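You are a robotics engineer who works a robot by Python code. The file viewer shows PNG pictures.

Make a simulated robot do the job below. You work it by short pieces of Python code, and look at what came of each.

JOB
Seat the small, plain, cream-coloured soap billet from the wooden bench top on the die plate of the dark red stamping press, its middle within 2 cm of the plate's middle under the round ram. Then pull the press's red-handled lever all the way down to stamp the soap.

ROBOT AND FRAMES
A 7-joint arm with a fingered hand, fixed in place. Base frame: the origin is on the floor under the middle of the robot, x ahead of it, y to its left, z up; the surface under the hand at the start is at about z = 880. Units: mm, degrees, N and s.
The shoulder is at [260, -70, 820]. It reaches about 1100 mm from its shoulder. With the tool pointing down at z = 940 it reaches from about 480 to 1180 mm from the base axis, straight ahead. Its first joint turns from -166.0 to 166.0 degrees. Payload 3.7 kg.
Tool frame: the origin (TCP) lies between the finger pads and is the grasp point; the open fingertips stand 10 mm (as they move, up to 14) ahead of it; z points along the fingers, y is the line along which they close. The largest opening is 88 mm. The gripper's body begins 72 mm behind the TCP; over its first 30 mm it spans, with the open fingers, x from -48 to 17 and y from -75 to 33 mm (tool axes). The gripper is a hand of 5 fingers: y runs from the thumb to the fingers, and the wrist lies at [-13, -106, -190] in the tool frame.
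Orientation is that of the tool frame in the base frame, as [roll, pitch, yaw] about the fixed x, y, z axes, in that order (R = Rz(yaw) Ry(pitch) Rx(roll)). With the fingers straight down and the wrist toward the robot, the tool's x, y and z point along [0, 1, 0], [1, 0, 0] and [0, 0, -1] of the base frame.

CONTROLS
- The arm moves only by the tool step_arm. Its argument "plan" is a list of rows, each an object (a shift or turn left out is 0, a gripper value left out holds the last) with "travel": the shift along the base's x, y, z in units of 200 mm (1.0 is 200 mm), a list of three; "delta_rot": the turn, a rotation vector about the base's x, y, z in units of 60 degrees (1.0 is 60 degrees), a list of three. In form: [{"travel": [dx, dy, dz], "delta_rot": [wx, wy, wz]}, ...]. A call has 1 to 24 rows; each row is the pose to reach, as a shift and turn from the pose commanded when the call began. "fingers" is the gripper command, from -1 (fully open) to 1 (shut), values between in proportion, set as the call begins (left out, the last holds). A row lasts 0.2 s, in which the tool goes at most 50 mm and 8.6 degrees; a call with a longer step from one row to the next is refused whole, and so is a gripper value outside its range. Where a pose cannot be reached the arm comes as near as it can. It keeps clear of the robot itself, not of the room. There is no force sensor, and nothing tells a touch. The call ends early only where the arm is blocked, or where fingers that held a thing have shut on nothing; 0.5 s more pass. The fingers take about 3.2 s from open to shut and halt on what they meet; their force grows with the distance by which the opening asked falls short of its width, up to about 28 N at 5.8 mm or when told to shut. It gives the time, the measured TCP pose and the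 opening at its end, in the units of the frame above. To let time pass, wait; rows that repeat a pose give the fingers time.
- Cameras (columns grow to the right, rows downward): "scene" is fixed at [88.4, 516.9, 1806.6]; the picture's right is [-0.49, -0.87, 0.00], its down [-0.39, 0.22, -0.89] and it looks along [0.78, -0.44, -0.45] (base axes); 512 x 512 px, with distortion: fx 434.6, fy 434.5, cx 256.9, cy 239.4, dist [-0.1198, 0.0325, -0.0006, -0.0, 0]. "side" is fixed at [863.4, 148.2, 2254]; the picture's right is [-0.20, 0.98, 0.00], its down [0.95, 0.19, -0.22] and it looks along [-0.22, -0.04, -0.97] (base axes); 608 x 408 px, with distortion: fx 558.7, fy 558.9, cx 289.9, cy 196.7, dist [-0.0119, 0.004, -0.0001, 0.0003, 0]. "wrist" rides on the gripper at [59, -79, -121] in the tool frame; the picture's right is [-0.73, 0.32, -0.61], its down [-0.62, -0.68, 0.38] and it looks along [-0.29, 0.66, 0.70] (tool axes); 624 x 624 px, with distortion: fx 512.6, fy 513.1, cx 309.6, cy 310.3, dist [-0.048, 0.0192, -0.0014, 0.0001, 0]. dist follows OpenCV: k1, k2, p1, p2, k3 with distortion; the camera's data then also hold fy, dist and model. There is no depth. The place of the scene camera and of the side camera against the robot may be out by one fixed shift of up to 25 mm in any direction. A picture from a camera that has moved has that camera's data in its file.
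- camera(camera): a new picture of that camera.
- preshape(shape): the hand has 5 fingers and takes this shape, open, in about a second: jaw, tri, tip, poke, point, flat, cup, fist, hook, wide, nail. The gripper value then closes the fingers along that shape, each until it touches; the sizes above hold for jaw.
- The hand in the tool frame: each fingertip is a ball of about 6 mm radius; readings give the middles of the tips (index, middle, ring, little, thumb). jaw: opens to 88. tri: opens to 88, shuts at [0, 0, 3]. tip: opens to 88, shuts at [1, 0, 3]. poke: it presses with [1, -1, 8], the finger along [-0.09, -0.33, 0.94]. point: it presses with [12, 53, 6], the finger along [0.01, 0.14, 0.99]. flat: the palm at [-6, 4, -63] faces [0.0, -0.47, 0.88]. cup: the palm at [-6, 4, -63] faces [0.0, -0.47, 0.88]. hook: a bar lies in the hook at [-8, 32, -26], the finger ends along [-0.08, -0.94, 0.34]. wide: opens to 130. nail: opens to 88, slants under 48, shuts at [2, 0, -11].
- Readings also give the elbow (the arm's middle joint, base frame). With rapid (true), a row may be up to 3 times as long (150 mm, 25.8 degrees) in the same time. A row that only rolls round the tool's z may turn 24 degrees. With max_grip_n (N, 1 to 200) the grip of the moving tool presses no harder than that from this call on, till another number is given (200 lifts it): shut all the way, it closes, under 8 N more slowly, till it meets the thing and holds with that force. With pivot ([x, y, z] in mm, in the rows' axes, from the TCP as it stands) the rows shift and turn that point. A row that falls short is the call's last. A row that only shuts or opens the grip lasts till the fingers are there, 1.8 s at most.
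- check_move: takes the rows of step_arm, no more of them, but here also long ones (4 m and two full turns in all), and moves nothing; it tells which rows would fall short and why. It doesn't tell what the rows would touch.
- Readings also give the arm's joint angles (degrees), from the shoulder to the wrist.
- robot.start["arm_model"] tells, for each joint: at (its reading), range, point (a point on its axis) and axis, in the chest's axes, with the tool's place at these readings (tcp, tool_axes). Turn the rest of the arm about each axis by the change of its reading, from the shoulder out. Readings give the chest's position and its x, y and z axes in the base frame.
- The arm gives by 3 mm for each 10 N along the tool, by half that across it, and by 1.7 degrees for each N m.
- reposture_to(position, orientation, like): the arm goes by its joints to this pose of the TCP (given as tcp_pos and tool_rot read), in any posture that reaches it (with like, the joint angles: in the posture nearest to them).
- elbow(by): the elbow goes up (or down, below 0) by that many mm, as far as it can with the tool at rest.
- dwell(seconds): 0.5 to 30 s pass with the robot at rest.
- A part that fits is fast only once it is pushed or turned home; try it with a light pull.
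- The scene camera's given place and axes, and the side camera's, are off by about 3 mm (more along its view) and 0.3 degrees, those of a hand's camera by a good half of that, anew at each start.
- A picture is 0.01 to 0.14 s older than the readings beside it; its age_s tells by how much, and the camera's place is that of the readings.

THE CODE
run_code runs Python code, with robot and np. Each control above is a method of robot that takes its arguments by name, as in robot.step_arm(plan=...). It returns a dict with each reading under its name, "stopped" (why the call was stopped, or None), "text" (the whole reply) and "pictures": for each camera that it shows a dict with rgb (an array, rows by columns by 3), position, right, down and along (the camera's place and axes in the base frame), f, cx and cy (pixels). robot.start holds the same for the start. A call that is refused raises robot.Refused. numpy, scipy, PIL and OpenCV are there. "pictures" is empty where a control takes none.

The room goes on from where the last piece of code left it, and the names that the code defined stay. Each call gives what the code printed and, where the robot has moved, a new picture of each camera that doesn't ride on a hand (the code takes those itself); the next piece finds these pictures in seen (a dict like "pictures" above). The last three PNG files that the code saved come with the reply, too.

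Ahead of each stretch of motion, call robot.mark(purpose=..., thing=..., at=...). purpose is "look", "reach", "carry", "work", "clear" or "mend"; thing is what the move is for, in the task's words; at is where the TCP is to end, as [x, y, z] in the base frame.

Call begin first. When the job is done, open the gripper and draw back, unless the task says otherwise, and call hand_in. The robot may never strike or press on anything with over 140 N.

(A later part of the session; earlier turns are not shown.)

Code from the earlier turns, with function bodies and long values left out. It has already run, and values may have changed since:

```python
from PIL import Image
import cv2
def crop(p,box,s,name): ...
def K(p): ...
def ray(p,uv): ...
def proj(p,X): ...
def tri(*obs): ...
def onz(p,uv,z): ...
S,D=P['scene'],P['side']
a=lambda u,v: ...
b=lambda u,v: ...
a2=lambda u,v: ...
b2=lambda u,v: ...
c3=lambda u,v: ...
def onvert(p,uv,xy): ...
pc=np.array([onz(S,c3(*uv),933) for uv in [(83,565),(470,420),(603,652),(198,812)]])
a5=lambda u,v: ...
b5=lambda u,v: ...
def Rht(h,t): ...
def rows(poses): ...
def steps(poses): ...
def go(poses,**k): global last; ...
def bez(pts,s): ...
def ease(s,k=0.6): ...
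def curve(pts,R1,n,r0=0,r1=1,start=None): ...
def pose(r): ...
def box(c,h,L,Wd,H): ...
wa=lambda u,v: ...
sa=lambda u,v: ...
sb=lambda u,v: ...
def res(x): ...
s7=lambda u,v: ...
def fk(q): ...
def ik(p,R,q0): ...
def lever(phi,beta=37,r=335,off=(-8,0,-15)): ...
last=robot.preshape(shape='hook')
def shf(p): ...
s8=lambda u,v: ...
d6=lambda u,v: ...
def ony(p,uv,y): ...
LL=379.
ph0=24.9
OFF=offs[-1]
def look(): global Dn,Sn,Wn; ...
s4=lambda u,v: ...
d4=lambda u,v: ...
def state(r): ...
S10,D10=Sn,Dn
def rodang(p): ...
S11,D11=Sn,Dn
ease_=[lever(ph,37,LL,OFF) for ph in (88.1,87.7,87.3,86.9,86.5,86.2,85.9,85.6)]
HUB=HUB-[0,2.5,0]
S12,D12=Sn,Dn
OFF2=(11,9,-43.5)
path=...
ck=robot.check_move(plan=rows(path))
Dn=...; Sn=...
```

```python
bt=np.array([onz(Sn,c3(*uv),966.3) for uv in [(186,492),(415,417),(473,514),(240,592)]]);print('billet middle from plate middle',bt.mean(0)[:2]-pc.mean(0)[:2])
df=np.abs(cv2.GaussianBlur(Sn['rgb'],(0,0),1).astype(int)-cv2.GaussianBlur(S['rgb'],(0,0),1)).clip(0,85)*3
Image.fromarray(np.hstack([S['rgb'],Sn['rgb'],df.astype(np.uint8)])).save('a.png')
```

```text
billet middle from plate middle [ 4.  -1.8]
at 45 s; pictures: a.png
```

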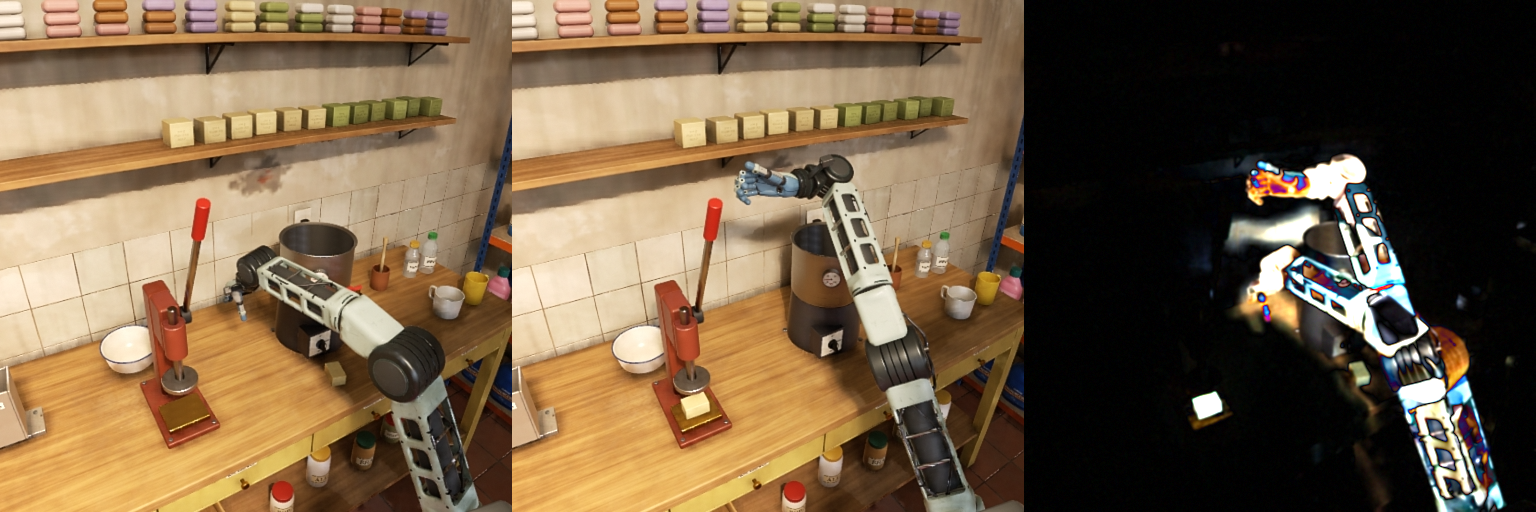

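Request:
hand_in()

```text
Handed in.
```

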